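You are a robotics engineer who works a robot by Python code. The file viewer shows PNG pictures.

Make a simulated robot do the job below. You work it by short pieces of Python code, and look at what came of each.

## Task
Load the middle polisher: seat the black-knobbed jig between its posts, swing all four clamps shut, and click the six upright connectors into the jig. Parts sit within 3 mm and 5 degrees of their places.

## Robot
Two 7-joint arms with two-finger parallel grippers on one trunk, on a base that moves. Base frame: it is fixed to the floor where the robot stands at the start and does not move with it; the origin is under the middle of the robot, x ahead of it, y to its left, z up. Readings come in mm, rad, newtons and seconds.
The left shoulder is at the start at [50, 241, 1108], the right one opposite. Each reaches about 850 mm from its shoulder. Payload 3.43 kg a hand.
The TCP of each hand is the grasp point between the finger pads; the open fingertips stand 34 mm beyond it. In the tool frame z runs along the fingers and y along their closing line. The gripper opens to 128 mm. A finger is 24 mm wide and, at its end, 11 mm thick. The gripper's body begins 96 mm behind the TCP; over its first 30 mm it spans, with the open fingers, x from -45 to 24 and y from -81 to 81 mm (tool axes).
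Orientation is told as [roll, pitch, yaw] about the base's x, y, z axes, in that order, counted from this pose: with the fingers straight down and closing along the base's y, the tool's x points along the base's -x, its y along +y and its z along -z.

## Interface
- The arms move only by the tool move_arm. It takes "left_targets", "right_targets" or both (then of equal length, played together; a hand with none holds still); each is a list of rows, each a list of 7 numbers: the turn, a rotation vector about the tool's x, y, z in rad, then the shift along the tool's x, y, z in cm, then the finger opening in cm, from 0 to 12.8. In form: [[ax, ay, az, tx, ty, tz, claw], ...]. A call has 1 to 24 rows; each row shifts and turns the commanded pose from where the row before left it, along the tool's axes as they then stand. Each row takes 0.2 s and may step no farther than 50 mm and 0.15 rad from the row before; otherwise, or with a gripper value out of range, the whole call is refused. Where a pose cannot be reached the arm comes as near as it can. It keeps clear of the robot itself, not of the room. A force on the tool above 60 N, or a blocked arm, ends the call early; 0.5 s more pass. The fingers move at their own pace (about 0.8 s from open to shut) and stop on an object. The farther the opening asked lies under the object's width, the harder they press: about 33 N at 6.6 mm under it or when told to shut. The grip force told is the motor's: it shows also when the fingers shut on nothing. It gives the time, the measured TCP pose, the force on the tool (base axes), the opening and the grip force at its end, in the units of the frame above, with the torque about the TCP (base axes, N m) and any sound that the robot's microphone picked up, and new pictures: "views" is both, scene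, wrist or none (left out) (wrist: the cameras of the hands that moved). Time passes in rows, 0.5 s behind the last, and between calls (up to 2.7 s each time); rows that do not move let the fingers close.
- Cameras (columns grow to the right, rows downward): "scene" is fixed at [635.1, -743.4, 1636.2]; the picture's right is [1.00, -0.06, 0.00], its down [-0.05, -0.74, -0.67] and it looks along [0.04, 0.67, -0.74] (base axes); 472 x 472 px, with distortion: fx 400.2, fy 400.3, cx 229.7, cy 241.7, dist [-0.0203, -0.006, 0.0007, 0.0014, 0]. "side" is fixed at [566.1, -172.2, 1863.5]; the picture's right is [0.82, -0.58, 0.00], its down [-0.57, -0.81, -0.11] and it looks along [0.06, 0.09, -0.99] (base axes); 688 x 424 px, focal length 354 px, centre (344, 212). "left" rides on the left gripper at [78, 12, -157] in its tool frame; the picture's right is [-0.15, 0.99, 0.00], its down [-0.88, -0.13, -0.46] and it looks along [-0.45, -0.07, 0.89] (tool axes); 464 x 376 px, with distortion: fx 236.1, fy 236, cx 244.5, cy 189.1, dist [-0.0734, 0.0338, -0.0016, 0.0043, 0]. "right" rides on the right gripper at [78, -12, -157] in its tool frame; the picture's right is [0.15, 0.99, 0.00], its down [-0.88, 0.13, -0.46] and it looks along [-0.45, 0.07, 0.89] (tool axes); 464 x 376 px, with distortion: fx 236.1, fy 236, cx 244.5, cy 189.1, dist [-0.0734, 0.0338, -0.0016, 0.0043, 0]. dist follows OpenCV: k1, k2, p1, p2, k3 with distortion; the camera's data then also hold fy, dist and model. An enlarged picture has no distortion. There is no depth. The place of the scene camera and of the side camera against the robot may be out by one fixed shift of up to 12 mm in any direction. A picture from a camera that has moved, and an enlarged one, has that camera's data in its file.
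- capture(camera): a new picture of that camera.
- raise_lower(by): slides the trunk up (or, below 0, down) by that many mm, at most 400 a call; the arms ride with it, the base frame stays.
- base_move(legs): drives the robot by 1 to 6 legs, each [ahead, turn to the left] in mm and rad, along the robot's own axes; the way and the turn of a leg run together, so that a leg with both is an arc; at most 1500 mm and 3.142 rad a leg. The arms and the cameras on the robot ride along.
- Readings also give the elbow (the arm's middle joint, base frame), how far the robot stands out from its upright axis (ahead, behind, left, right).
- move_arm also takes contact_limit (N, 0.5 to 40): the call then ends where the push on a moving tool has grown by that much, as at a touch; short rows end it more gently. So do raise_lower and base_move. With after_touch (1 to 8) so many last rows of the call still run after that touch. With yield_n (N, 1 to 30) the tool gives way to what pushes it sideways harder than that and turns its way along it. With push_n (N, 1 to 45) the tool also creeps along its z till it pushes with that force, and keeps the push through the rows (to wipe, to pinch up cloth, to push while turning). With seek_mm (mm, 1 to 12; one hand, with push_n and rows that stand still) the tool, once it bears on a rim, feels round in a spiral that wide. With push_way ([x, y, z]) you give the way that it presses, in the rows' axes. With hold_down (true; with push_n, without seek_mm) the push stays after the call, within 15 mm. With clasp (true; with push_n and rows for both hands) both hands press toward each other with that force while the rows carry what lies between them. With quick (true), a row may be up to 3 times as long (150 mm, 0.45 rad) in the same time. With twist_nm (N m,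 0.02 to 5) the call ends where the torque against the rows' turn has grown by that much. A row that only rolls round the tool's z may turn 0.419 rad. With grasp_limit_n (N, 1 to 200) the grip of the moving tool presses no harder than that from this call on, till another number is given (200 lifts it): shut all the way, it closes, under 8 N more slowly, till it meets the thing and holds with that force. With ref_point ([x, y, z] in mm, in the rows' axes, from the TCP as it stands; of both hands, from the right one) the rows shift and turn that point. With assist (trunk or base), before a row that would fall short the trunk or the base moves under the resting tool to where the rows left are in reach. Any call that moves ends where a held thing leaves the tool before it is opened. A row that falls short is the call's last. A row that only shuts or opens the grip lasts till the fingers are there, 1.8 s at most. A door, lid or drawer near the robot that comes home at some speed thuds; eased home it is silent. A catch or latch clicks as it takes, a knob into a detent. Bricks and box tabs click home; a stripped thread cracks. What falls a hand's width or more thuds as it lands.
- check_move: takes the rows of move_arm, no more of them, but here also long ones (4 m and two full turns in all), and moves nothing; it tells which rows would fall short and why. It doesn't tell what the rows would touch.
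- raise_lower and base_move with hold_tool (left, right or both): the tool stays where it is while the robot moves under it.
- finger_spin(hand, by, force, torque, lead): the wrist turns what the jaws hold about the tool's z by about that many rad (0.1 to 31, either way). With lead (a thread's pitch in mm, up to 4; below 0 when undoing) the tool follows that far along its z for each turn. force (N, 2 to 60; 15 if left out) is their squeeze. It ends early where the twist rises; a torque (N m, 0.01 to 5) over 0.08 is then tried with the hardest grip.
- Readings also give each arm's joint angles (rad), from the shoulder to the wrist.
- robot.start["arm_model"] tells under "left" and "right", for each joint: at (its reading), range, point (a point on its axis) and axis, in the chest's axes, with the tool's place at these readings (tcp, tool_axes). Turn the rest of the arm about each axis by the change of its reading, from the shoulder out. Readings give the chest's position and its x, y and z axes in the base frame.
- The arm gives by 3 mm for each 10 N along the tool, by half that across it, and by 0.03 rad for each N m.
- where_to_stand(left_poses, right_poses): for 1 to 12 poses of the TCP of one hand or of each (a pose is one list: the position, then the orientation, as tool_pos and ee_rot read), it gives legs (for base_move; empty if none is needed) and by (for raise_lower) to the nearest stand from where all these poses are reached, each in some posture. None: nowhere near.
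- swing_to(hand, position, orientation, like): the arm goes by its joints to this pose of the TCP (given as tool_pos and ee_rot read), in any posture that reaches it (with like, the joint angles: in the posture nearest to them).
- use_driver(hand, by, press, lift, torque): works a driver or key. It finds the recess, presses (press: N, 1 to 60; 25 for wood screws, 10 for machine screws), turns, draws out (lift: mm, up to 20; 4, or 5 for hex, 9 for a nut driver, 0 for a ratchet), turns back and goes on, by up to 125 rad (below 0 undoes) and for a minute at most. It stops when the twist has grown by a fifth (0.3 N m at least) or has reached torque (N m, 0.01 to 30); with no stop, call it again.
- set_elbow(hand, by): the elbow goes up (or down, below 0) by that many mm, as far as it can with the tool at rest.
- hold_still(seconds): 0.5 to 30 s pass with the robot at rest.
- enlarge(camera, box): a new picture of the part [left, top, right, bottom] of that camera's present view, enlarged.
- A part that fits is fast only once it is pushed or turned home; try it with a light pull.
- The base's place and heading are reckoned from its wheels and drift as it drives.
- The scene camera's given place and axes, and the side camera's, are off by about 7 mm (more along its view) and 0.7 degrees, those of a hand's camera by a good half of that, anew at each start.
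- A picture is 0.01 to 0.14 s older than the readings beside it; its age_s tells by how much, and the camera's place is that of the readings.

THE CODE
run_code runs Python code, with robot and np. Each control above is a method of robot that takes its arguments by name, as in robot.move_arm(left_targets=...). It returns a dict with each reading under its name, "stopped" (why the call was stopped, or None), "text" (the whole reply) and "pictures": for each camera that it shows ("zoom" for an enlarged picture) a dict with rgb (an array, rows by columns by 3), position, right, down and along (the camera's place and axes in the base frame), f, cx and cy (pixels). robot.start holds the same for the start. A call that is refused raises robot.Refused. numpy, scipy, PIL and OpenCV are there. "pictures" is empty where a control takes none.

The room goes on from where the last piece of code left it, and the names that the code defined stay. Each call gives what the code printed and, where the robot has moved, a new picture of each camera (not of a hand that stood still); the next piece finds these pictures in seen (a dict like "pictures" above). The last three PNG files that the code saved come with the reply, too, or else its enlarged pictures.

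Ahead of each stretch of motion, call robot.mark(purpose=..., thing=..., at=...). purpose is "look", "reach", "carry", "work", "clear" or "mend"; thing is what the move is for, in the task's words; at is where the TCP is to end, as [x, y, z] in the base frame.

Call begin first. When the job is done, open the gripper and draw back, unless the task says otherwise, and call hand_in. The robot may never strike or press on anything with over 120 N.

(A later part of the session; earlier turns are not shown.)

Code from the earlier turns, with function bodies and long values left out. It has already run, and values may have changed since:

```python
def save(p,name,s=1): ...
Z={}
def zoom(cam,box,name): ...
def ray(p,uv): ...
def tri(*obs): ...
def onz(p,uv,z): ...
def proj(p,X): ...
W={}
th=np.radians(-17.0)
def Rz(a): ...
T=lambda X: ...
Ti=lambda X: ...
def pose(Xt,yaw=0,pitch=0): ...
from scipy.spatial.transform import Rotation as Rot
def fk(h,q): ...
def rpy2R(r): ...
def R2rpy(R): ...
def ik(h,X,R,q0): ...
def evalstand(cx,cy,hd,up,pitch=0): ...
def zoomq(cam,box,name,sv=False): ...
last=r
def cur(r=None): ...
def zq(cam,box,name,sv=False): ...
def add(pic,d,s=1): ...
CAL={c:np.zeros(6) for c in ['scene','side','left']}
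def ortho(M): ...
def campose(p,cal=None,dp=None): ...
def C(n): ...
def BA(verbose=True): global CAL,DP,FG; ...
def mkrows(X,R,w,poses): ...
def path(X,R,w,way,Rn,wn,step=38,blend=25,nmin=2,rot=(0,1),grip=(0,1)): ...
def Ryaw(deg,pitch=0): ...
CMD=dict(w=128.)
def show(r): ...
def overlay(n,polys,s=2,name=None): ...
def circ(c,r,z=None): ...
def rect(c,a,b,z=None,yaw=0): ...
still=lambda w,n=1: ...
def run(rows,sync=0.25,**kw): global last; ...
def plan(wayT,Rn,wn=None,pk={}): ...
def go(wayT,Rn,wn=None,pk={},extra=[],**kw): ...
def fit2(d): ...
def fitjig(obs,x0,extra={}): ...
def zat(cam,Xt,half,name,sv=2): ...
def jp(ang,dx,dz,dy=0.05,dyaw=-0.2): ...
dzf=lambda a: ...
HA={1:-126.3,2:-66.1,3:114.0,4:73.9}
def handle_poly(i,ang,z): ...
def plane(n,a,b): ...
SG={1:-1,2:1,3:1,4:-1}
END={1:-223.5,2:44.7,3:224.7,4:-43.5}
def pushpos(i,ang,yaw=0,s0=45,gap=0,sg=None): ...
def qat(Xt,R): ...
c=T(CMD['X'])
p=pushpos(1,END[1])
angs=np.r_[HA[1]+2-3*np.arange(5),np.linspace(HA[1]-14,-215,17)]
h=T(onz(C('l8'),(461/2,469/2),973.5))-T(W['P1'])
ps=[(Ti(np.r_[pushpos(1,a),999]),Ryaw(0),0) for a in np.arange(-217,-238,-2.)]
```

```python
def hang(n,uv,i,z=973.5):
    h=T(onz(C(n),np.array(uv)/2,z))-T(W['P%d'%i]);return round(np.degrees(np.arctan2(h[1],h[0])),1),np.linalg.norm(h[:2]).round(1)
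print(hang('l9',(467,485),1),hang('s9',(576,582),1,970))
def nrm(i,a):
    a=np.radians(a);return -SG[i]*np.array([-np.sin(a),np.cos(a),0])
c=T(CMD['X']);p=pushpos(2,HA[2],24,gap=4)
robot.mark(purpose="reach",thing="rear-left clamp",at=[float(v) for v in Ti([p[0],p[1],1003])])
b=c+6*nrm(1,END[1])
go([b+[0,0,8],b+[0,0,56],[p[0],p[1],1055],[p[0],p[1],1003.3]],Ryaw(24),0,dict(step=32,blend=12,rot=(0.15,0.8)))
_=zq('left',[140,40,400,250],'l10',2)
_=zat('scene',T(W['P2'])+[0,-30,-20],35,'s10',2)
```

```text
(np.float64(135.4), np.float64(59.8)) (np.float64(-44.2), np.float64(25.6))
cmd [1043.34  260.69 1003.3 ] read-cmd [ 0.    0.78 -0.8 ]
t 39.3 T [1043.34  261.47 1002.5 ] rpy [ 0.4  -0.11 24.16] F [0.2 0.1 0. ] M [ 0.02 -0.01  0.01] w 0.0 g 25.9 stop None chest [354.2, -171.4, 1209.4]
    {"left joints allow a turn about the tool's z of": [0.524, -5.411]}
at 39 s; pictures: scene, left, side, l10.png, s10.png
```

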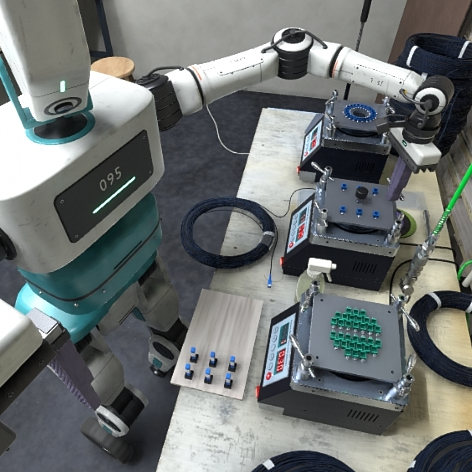

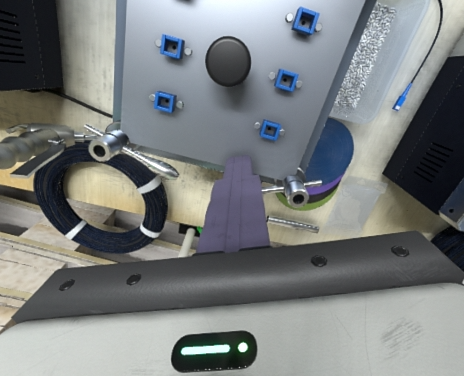

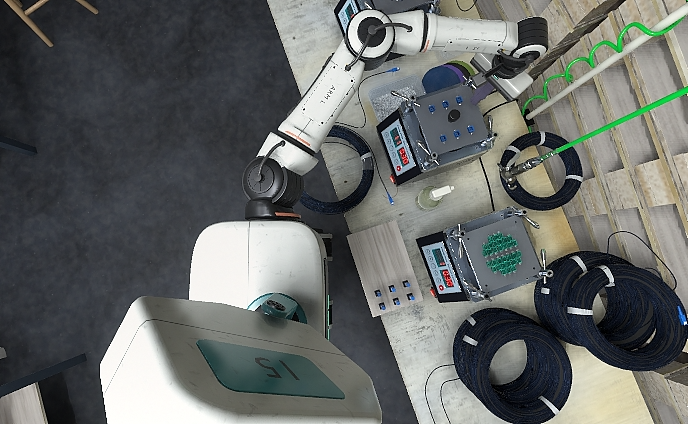

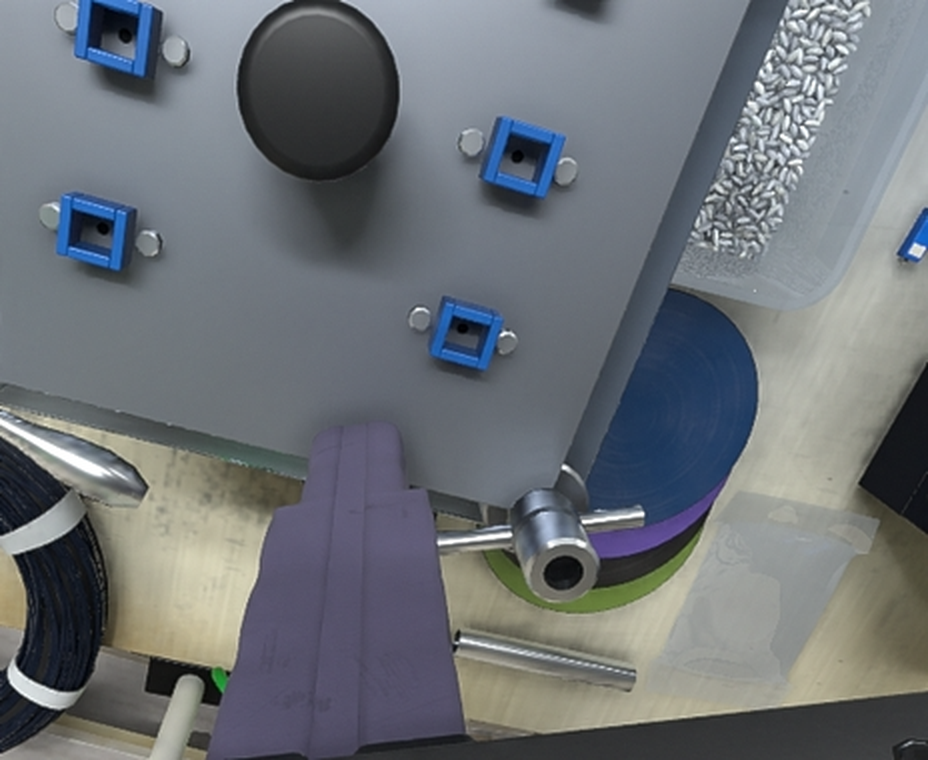

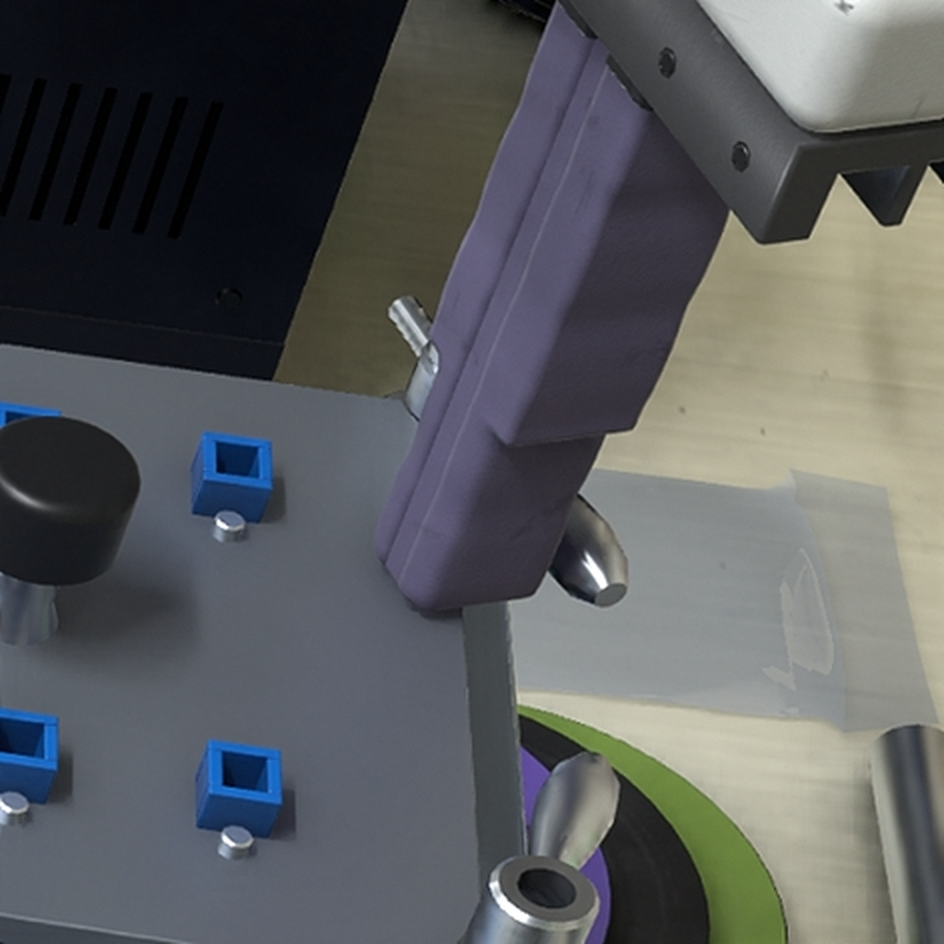

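```python
add('l10',dict(K2=(523,160),K3=(466,339),K6=(92,234.5),P2=(562,573)),2)
add('s10',dict(K3=(237,458),K6=(244,769)),2)
add('d7',dict(K3=(758,239)),2)
def swing(i,y0,y1,lean=(0,0),over=5):
    angs=np.r_[np.linspace(HA[i]-SG[i]*1,END[i]-SG[i]*8,18),END[i]+SG[i]*np.linspace(-4.5,over,6)]
    ps=[];k=0
    for a in angs:
        f=min(1,max(0,(a-HA[i])/(END[i]-HA[i])));yw=y0+(y1-y0)*f;p=pushpos(i,a,yw)
        if abs(p[0]-965.6)>80+18:k+=1
        g=min(1,max(0,(k-1)/10))
        R=Rz(th)@Rot.from_rotvec(np.radians([lean[0]*g,lean[1]*g,0])).as_matrix()@Rz(-th)@Ryaw(yw)
        dz=30.3-min(1,k/3)*4.3-(2*g if any(lean) else 0)
        ps.append((Ti(np.r_[p,973])-R[:,2]*dz,R,0))
    return ps
ps=swing(2,24,44.7);rows=mkrows(CMD['X'],CMD['R'],0,ps);t=robot.check_move(left_targets=rows)['text'];print(t)
if 'every row' in t:
    robot.mark(purpose="work",thing="rear-left clamp",at=[float(v) for v in ps[-1][0]])
    run(rows,contact_limit=5)
_=zq('left',[140,40,400,250],'l11',2)
_=zat('scene',T(W['P2'])+[0,0,-20],35,'s11',2)
```

```text
every row is in reach
cmd [1088.05  334.02  999.  ] read-cmd [ 2.04 -1.79  0.4 ]
t 44.5 T [1090.1   332.23  999.4 ] rpy [-0.06 -0.11 44.27] F [ 1.8 -3.5 -0.2] M [-0.09 -0.09  0.02] w 0.0 g 25.6 stop None chest [354.4, -171.7, 1209.3]
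    {"left joints allow a turn about the tool's z of": [0.524, -5.411]}
at 45 s; pictures: scene, left, side, l11.png, s11.png
```

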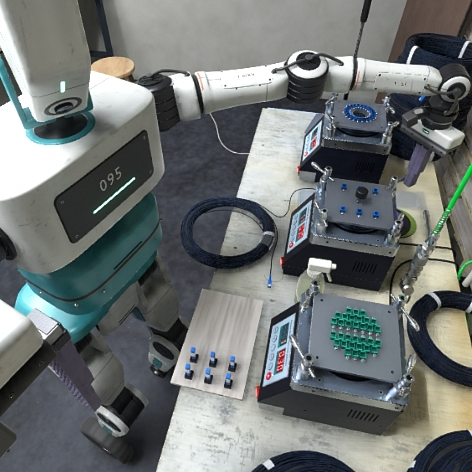

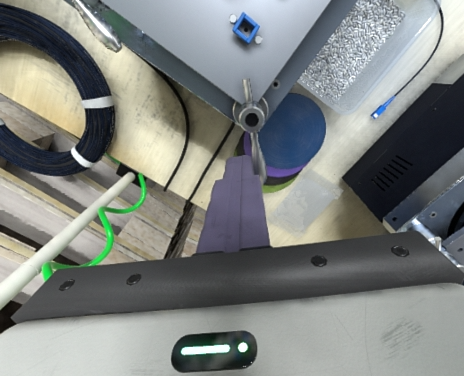

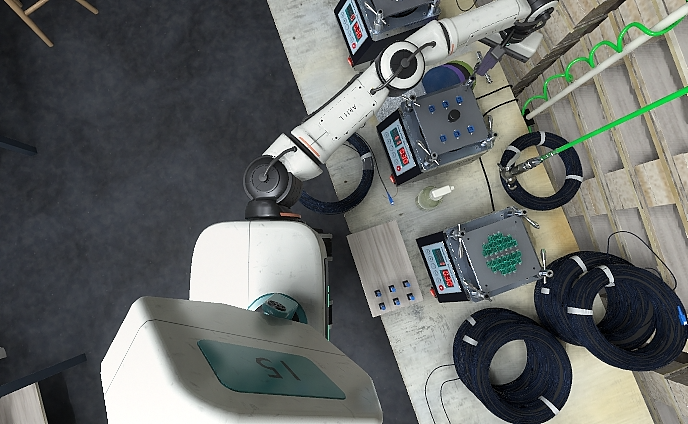

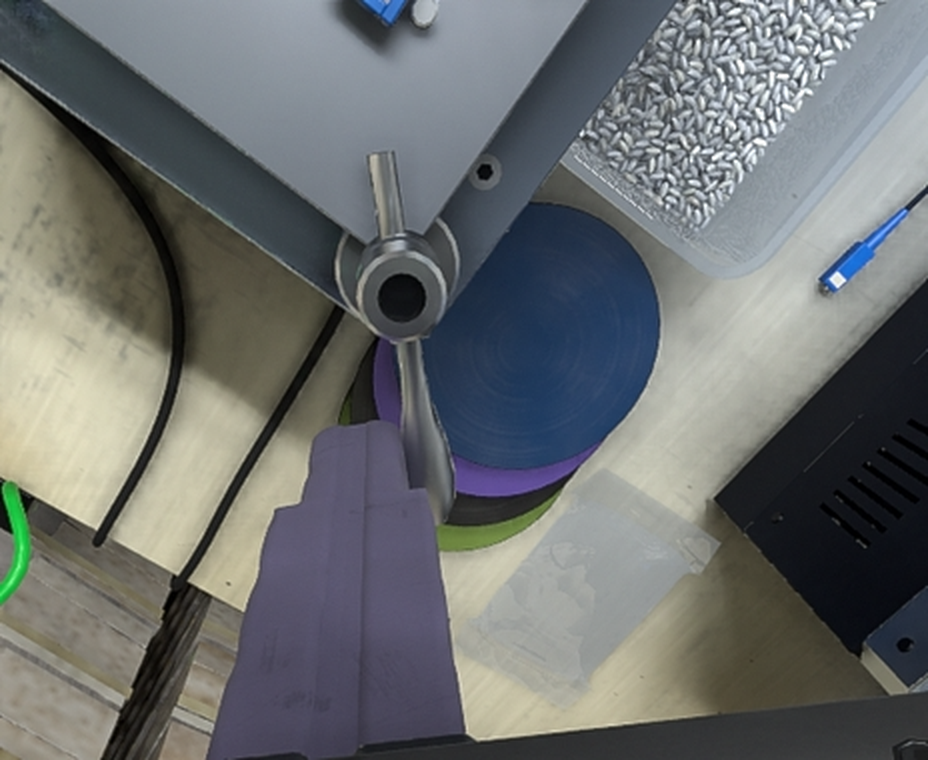

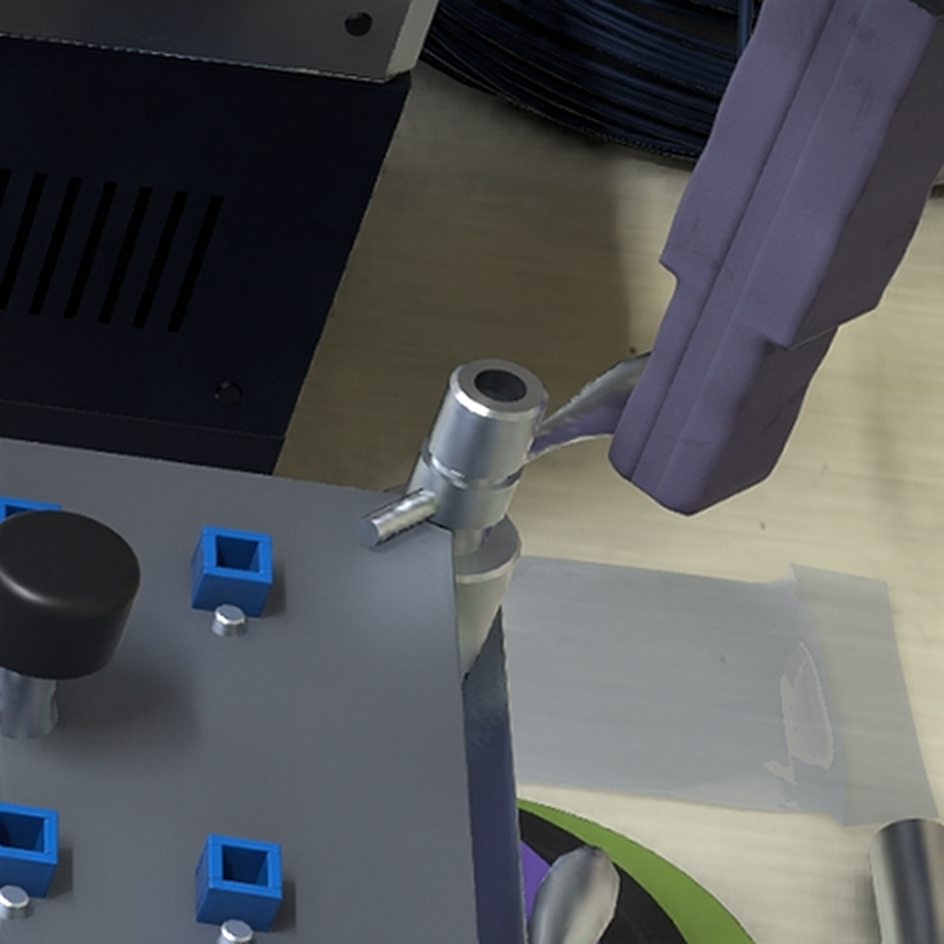

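```python
print(hang('l11',(382,154),2,970),hang('s11',(370,531),2,970))
add('l11',dict(P2=(401.5,298.5),scr2=(485,172.5)),2)
c=T(CMD['X']);p=pushpos(4,HA[4],0,gap=4)
robot.mark(purpose="reach",thing="rear-right clamp",at=[float(v) for v in Ti([p[0],p[1],1003])])
b=c+9*nrm(2,END[2])
go([b+[0,0,3],[1075,270,1036],[p[0],p[1],1042],[p[0],p[1],1003.3]],Ryaw(0),0,dict(step=22,blend=9,rot=(0.15,0.85)))
_=zq('left',[140,0,400,210],'l12',2)
ps=swing(4,0,0,lean=(-12,-14));rows=mkrows(CMD['X'],CMD['R'],0,ps);t=robot.check_move(left_targets=rows)['text'];print(t)
# hose clearance of the hand's body
box=np.array([[x,y,z] for x in np.linspace(-45,24,6) for y in np.linspace(-70,70,9) for z in np.linspace(-96,-170,4)])
print(min(np.linalg.norm((np.array([T(X+R@b_) for b_ in box])-[1087,55,0])[:,:2],axis=1).min() for X,R,_ in ps))
```

```text
(np.float64(-133.7), np.float64(24.0)) (np.float64(-132.9), np.float64(24.2))
cmd [1037.56  202.91 1003.3 ] read-cmd [0.28 1.66 0.1 ]
t 47.3 T [1037.84  204.57 1003.4 ] rpy [0.57 0.06 0.1 ] F [-0.2 -0.2  0.3] M [-0.05 -0.01 -0.02] w 0.0 g 26.1 stop None chest [354.3, -171.5, 1209.4]
    {"left joints allow a turn about the tool's z of": [0.349, -5.76]}
every row is in reach
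36.2354061409908
at 47 s; pictures: scene, left, side, l12.png
```

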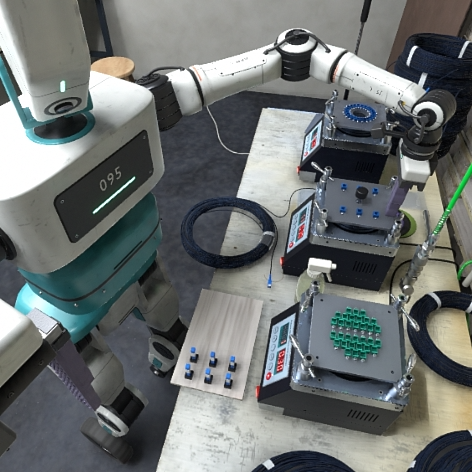

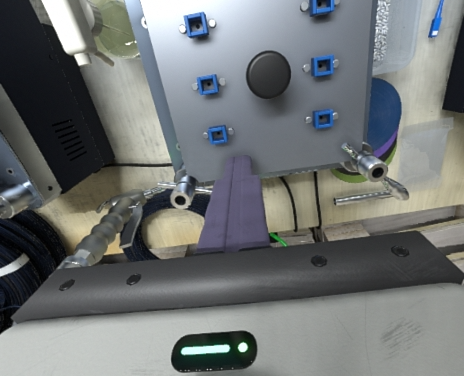

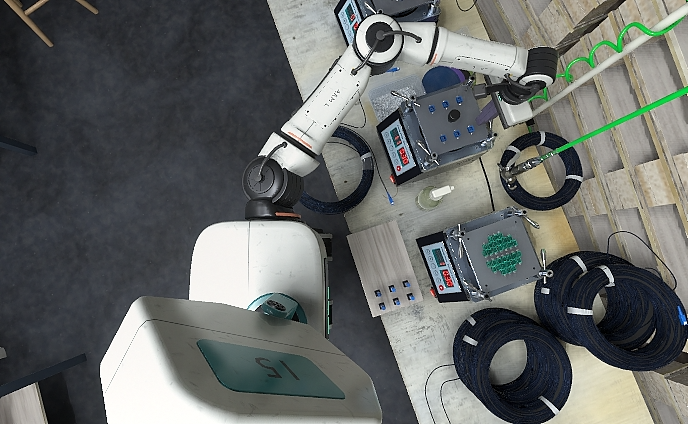

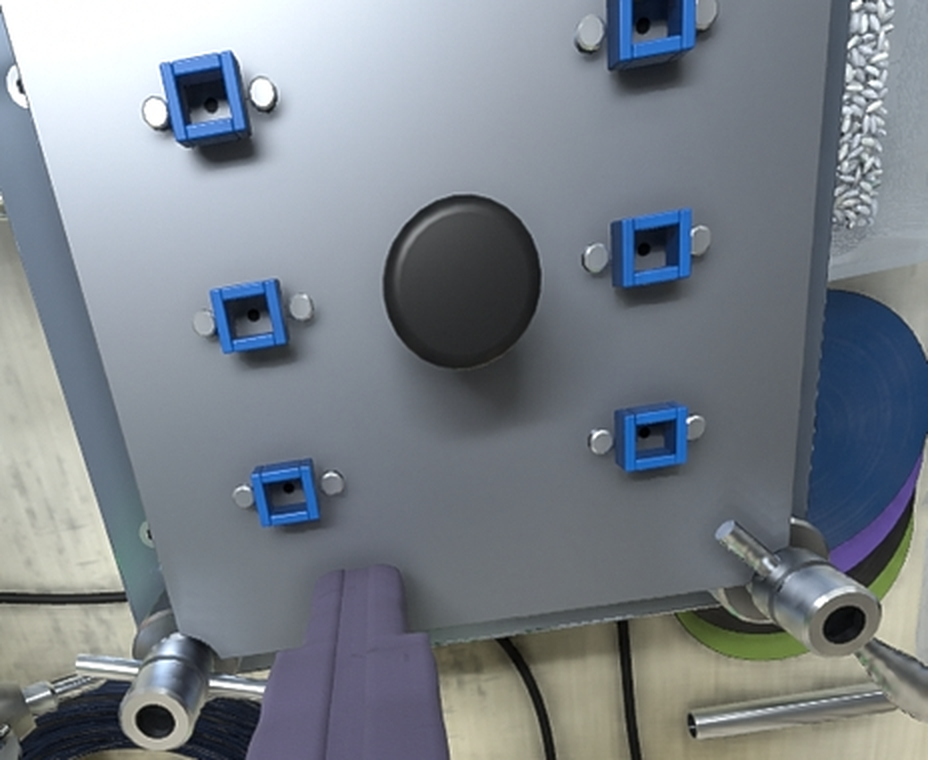

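```python
add('l12',dict(K2=(656.5,247),K3=(655,440),K4=(202,97),K5=(247,315.5),K6=(285,497),P4=(155,720),P2=(844,624)),2)
zat('left',T(W['K5']),31,'l12_k5',2);zq('left',[100,0,400,240],'l12w',0)
robot.mark(purpose="work",thing="rear-right clamp",at=[float(v) for v in ps[-1][0]])
run(rows,contact_limit=5)
_=zq('left',[140,40,400,250],'l13',2)
_=zat('scene',T(W['P4'])+[0,0,-20],40,'s13',2)
```

```text
cmd [1088.21  138.88  995.77] read-cmd [-0.27  2.38  0.63]
t 52.6 T [1087.94  141.25  996.4 ] rpy [-11.86 -13.98   1.7 ] F [0.1 3.7 2. ] M [ 0.04 -0.02 -0.05] w 0.0 g 25.7 stop None chest [355.0, -171.2, 1207.6]
    {"left joints allow a turn about the tool's z of": [0.349, -5.76]}
at 53 s; pictures: scene, left, side, l12_k5.png, l13.png, s13.png
```

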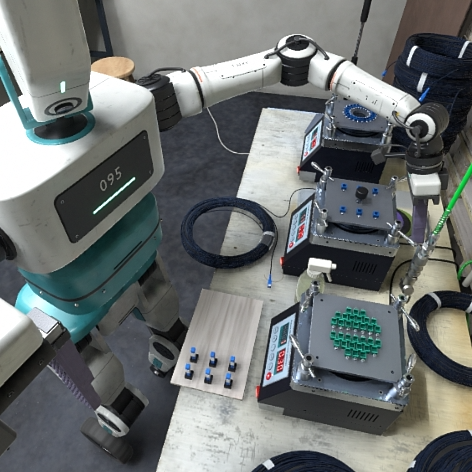

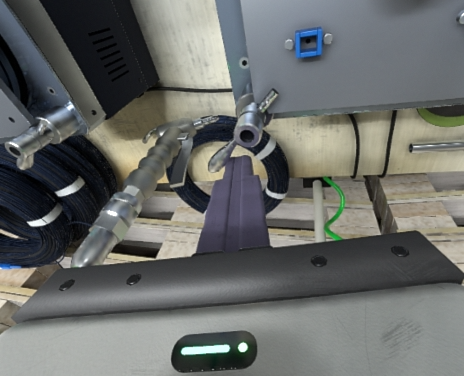

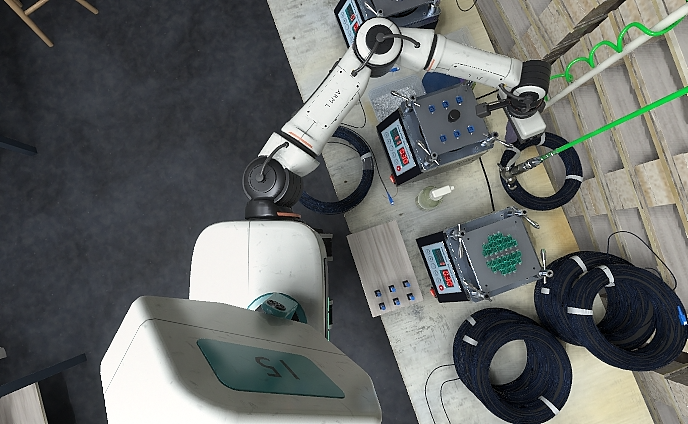

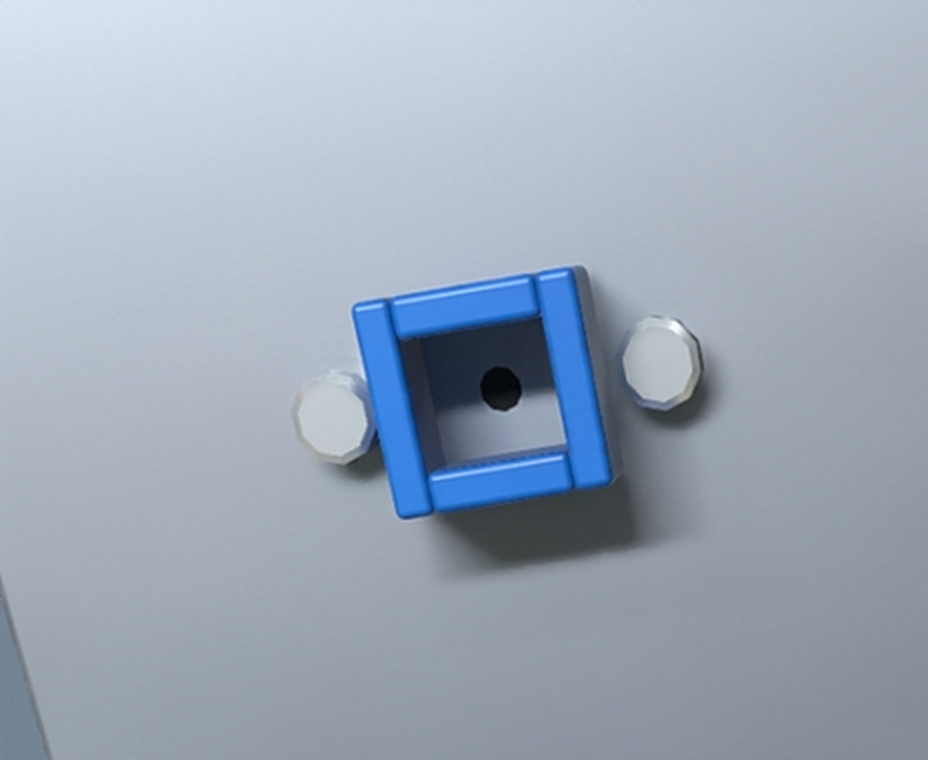

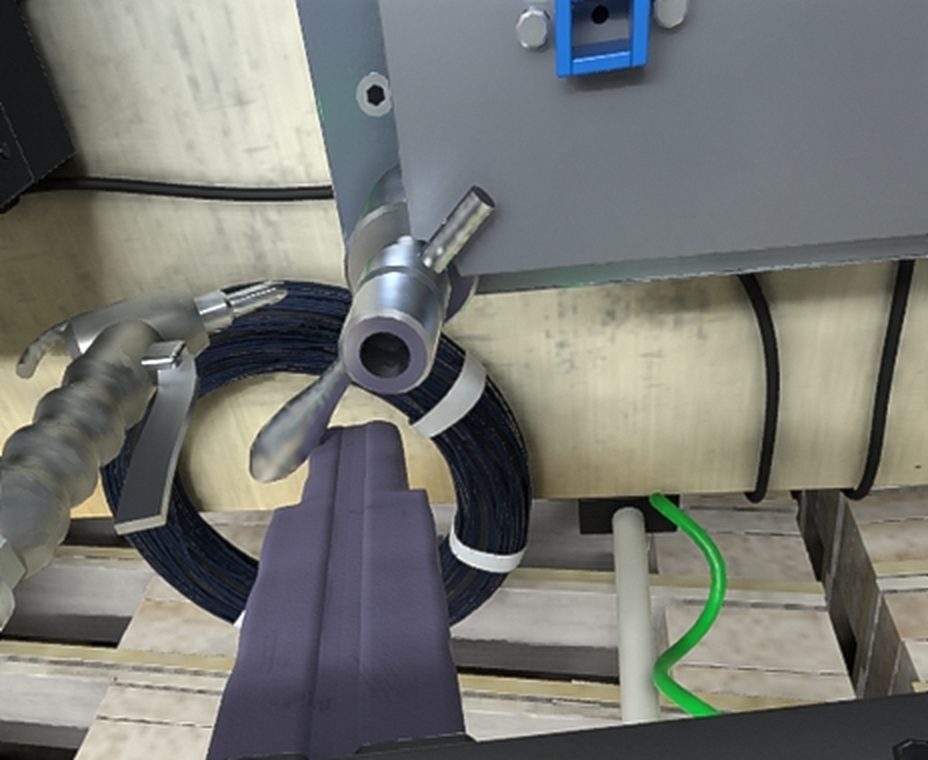

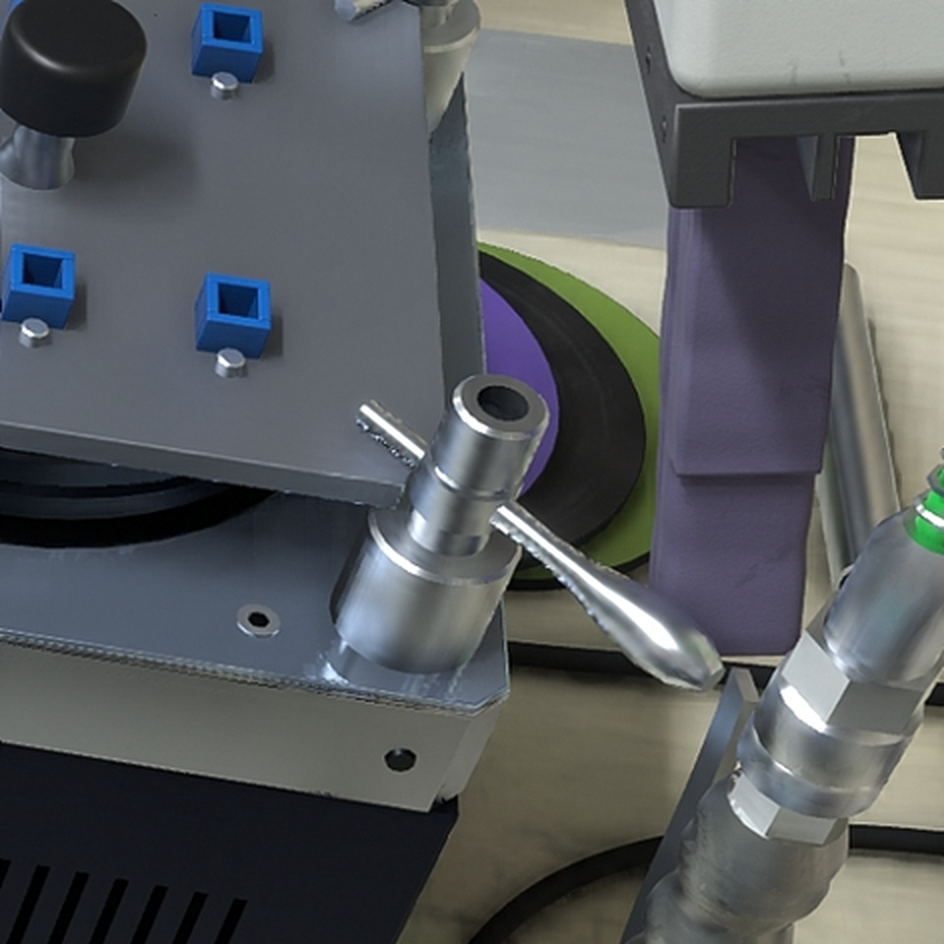

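```python
print(hang('l13',(482,197),4,970),hang('s13',(712,676),4))
add('l13',dict(P4=(385,354),scr4=(375,94)),2)
c=T(CMD['X']);p=pushpos(3,HA[3],0,gap=4)
robot.mark(purpose="reach",thing="front-right clamp",at=[float(v) for v in Ti([p[0],p[1],1003])])
b=c+[3,9,0]
go([b+[0,0,5],b+[-8,18,60],[p[0],p[1],1056],[p[0],p[1],1003.3]],Ryaw(0),0,dict(step=32,blend=11,rot=(0.3,0.82)))
if not last['stopped'] and np.linalg.norm(last['left_contact_force'])<2.5:
    ps=swing(3,0,0);rows=mkrows(CMD['X'],CMD['R'],0,ps)
    robot.mark(purpose="work",thing="front-right clamp",at=[float(v) for v in ps[-1][0]])
    run(rows,contact_limit=5)
_=zq('left',[100,40,360,250],'l14',2)
_=zq('scene',[285,140,425,280],'s14',2)
_=zq('side',[390,65,510,195],'d14',2)
```

```text
(np.float64(137.0), np.float64(24.5)) (np.float64(-45.2), np.float64(59.5))
cmd [ 888.92  202.37 1003.3 ] read-cmd [-0.49  1.8  -0.  ]
t 55.7 T [ 888.43  204.17 1003.3 ] rpy [ 0.23 -0.29 -0.13] F [ 0.3  0.5 -0.4] M [-0.01 -0.03  0.01] w 0.0 g 26.1 stop None chest [355.0, -171.7, 1207.8]
    {"left joints allow a turn about the tool's z of": [0.698, -5.236]}
cmd [838.77 131.12 999.  ] read-cmd [-1.37  1.19 -2.  ]
t 61.8 T [837.41 132.32 997.  ] rpy [0.34 0.17 0.04] F [-1.3  2.4  0.3] M [0.06 0.02 0.  ] w 0.0 g 25.9 stop stopped in row 24 (left hand): the force on the tool changed by as much as was asked; the commanded pose now lies on the row's line, as far along as the tool got chest [355.0, -171.4, 1207.8]
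    {"left joints allow a turn about the tool's z of": [0.873, -4.887], 'stopped in row 24 (left hand)': "the force on the tool changed by as much as was asked; the commanded pose now lies on the row's line, as far along as the tool got"}
at 62 s; pictures: scene, left, side, l14.png, s14.png, d14.png
```

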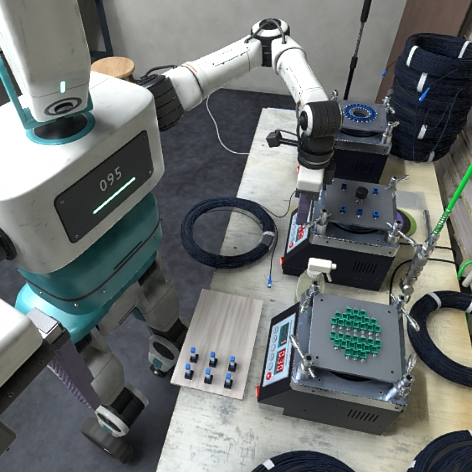

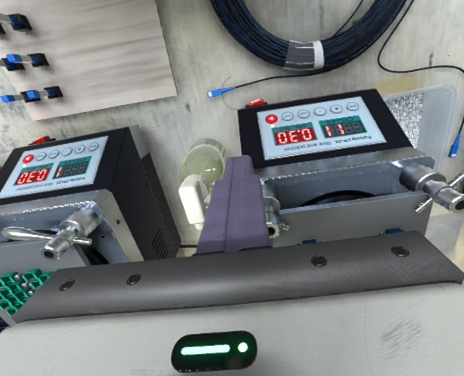

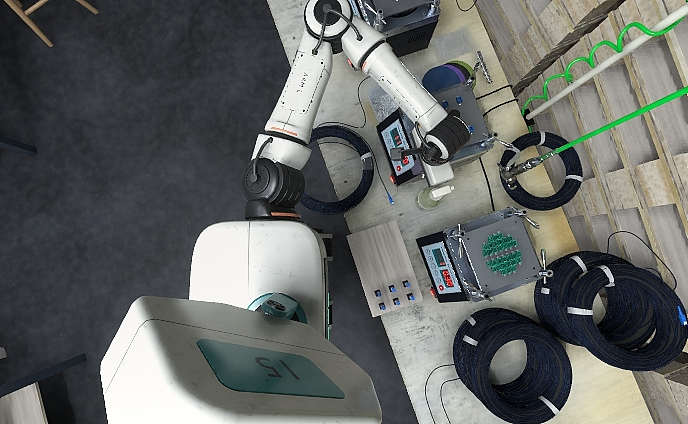

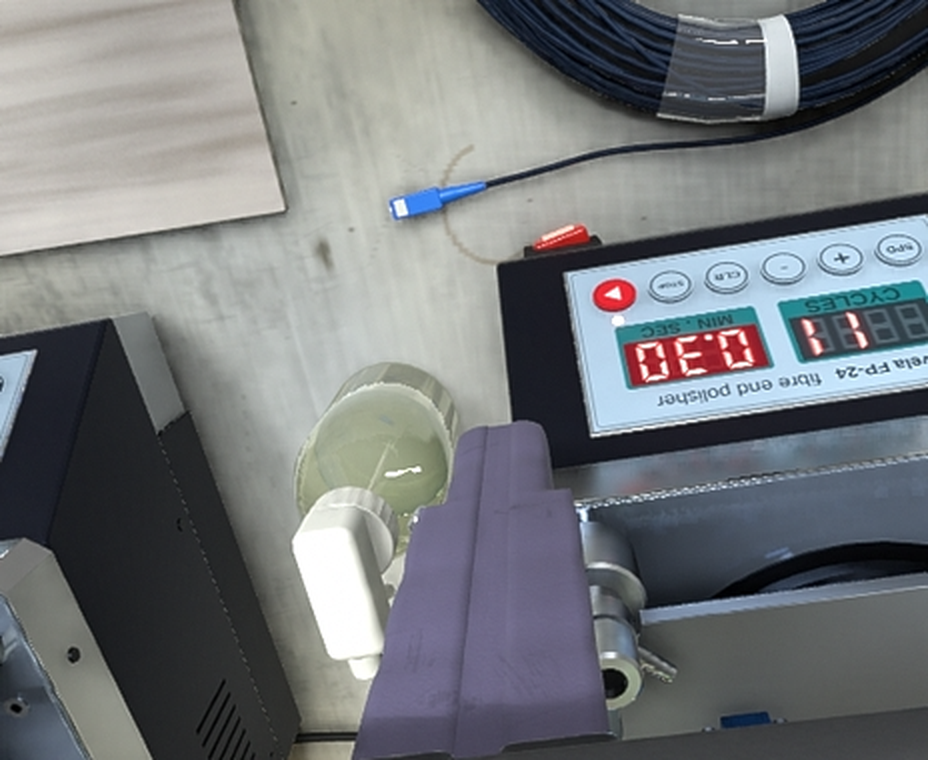

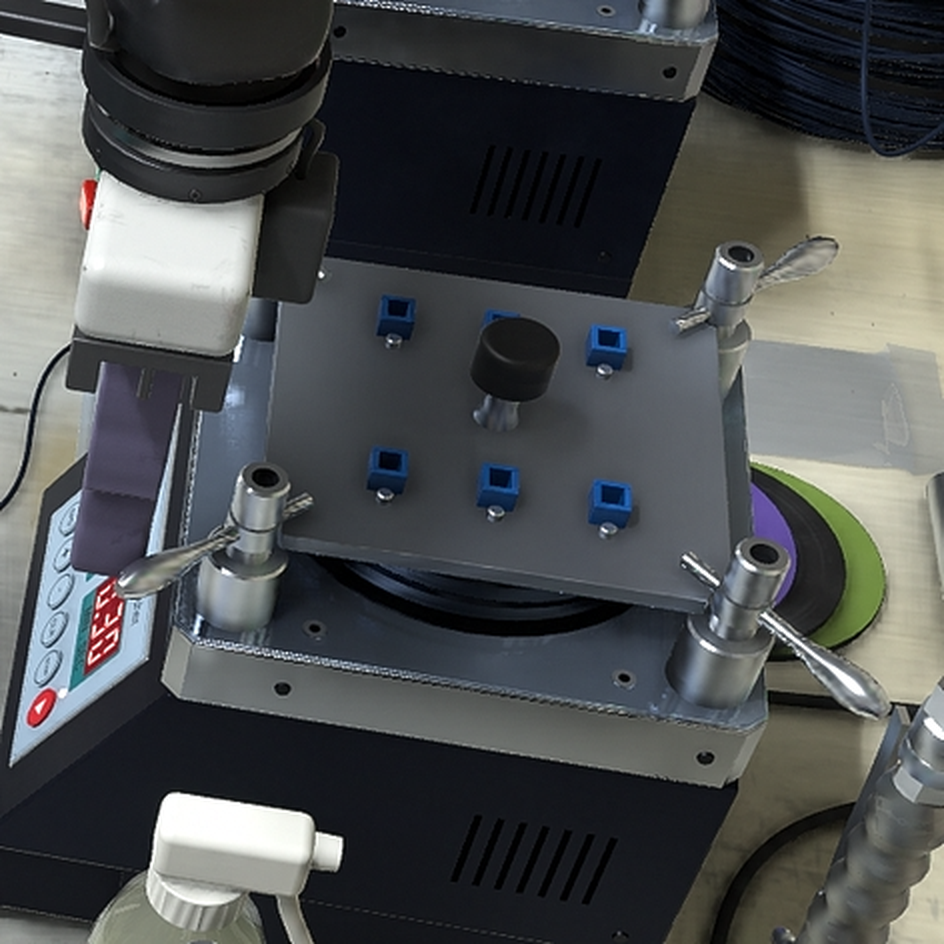

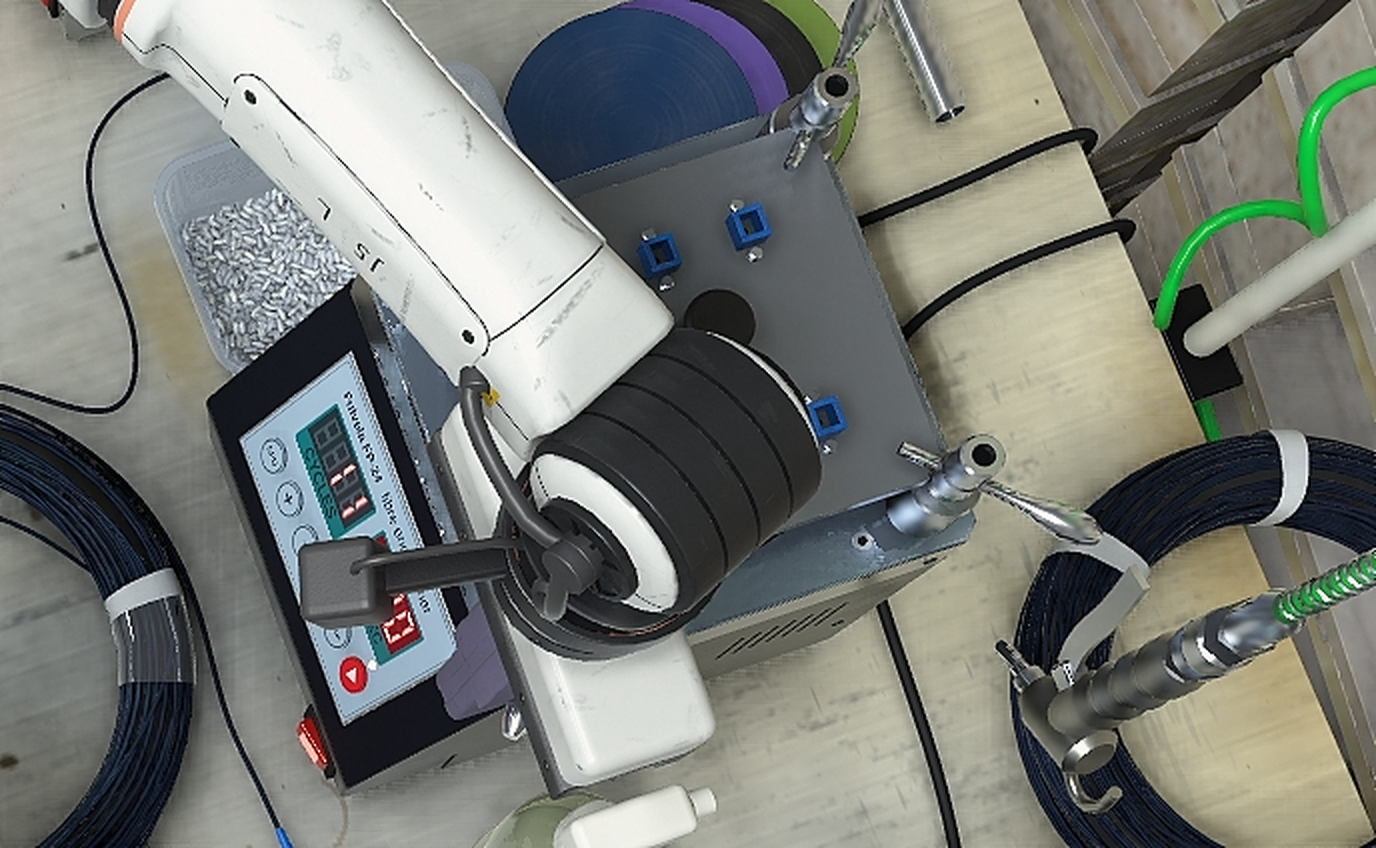

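```python
print(hang('s14',(120,590),3))
BA(False)
print({n:T(W[n]).round(1).tolist() for n in W if n[0] in 'KC'},CAL['left'][:3],np.degrees(CAL['left'][3:]))
Kc,Kyaw,e=fit2({i:T(W['K%d'%i]) for i in range(1,7)});Kz=np.mean([W['K%d'%i][2] for i in range(1,7)]);print(Kc,Kyaw,e,Kz,T(np.mean([W['P%d'%i] for i in range(1,5)],0)))
for L in ([(351,303),(574,266),(613,485),(398,521)],[(399,339),(542,315),(566,451),(428,473)]):
    print(np.array([T(onz(C('l12_k5'),np.array(uv)/2,Kz)-W['K5'])[:2] for uv in L]).round(2).tolist())
c=T(CMD['X']);g=T(W['C3'])+[0,0,18]
robot.mark(purpose="reach",thing="connector 1",at=[float(v) for v in Ti(g)])
go([c+[-14,10,2],[770,110,985],[g[0],g[1],900],g],Ryaw(0),26,dict(step=34,blend=12,grip=(0.2,0.5)))
_=zq('left',[175,105,305,215],'l15',2)
_=zat('scene',g-[0,0,35],30,'s15',2)
```

```text
(np.float64(-133.0), np.float64(60.3))
{'C1': [653.5, -157.3, 807.5], 'C2': [698.3, -157.2, 807.5], 'C3': [743.3, -157.4, 807.4], 'C4': [653.5, -197.4, 807.6], 'C5': [698.3, -197.4, 807.4], 'C6': [743.3, -197.4, 807.3], 'K1': [927.7, 274.0, 975.7], 'K2': [965.5, 274.4, 975.6], 'K4': [928.4, 190.0, 975.4], 'K5': [966.2, 190.6, 975.7], 'K6': [1004.3, 191.1, 975.6], 'K3': [1003.6, 274.8, 975.6]} [-0.23  2.88  0.28] [-0.06 -0.18 -0.14]
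[965.95 232.49] 0.56 0.2 975.6189648588876 [965.37 231.24 993.87]
[[-5.91, -6.76], [-5.98, 6.98], [6.35, 6.97], [6.51, -6.73]]
[[-3.57, -4.34], [-3.64, 4.54], [4.03, 4.46], [4.05, -4.26]]
cmd [ 743.28 -157.37  825.39] read-cmd [ 0.77 -1.43  1.61]
t 65.5 T [ 744.04 -158.8   827.  ] rpy [-0.23  0.    0.1 ] F [ 0.1  0.3 -0.3] M [-0.02  0.03  0.  ] w 26.0 g 0.0 stop None chest [356.2, -171.0, 1207.8]
    {"left joints allow a turn about the tool's z of": [1.745, -4.712]}
at 66 s; pictures: scene, left, side, l15.png, s15.png
```

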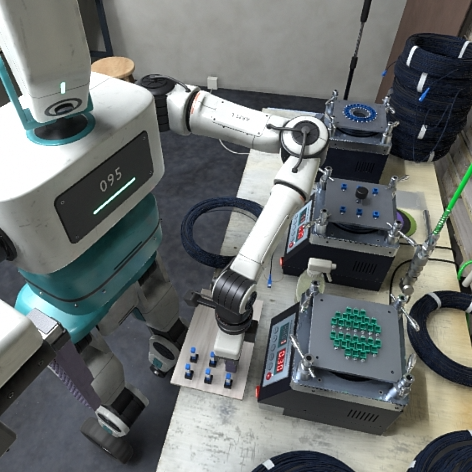

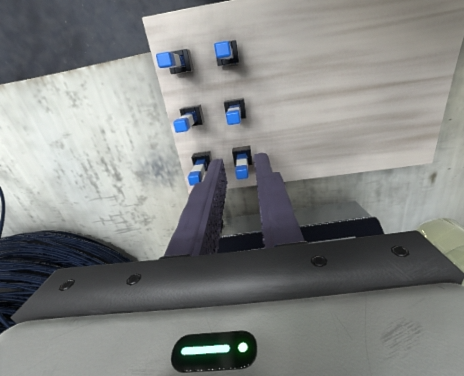

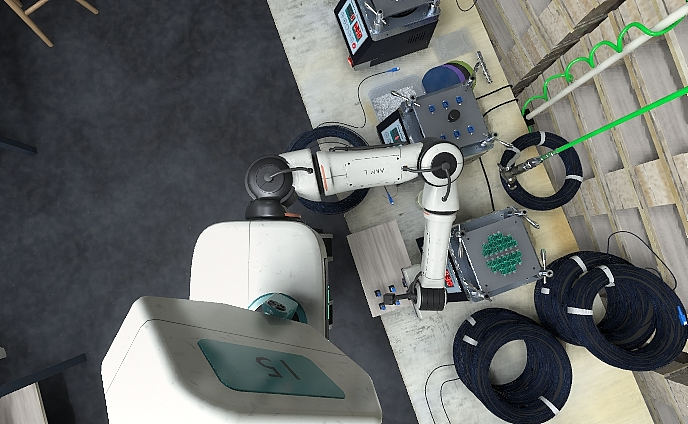

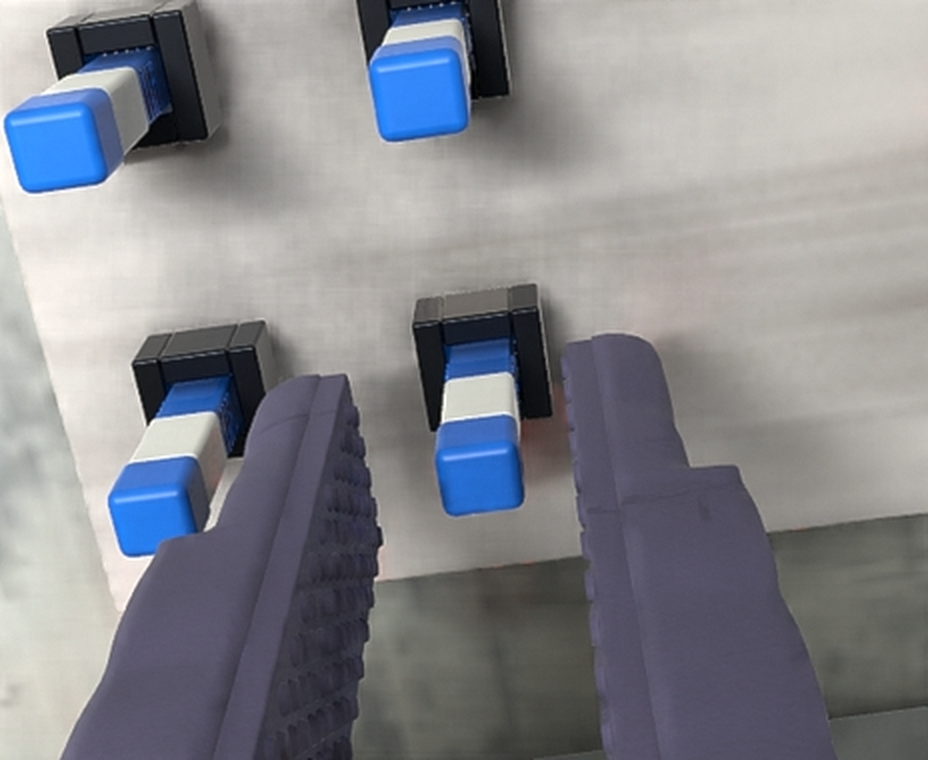

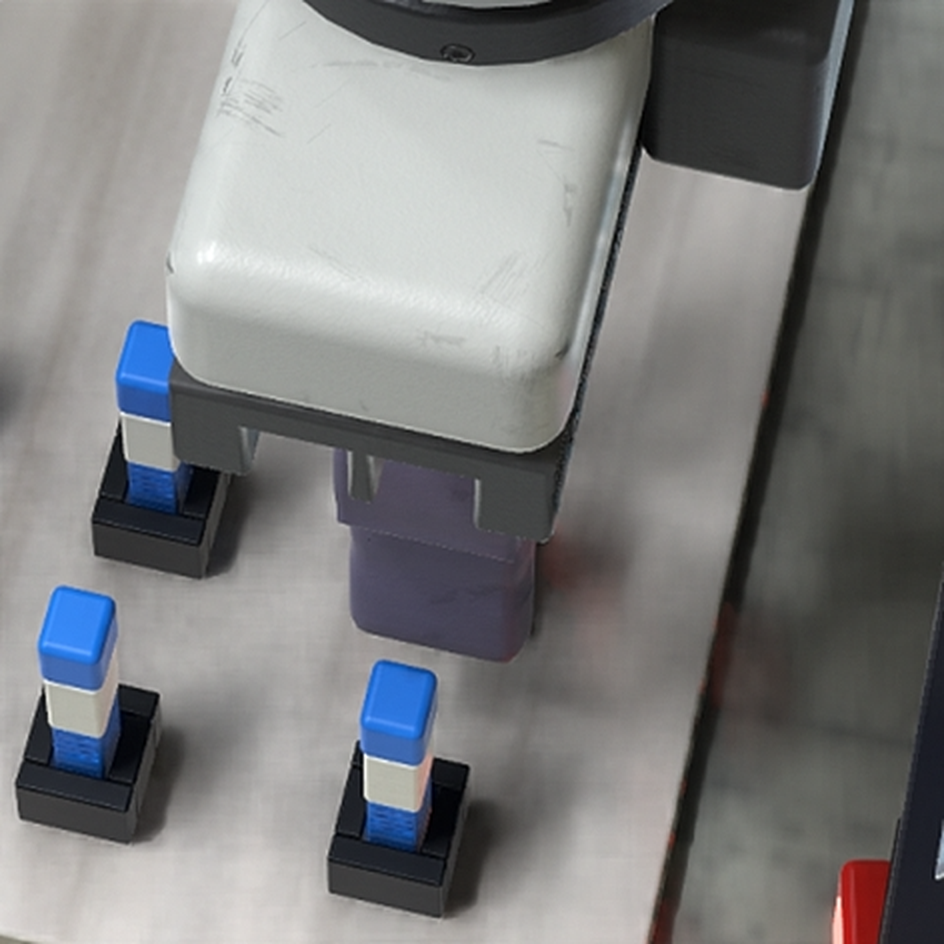

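```python
def intool(n,Xb):
    p=Z[n];return p['R'].T@(Xb-p['tcp'])
top=onz(C('l15'),(482/2,482/2),807.4);o=intool('l15',top);print(T(top),o, T(onz(C('l15'),(418/2,97/2),807.4)),T(onz(C('l15'),(54/2,151/2),807.4)))
run([[0,0,0,0,float(o[1])/10,0.12,1.6]]+still(0,2))
_=zq('left',[202,125,279,188],'l16',2)
```

```text
[ 743.05 -156.98  807.4 ] [ 0.99  1.9  19.59] [ 697.72 -157.24  807.4 ] [ 697.81 -197.3   807.4 ]
cmd [ 743.47 -155.83  824.59] read-cmd [ 0.91 -0.99  2.21]
t 66.4 T [ 744.37 -156.82  826.8 ] rpy [-0.23  0.    0.1 ] F [-0.1 -0.4 -0.6] M [0.02 0.01 0.  ] w 8.8 g 33.4 stop None chest [356.2, -170.9, 1207.7]
    {'left_mean force': [0.14, -0.25, -0.04], "left joints allow a turn about the tool's z of": [1.745, -4.712]}
at 66 s; pictures: scene, left, side, l16.png
```

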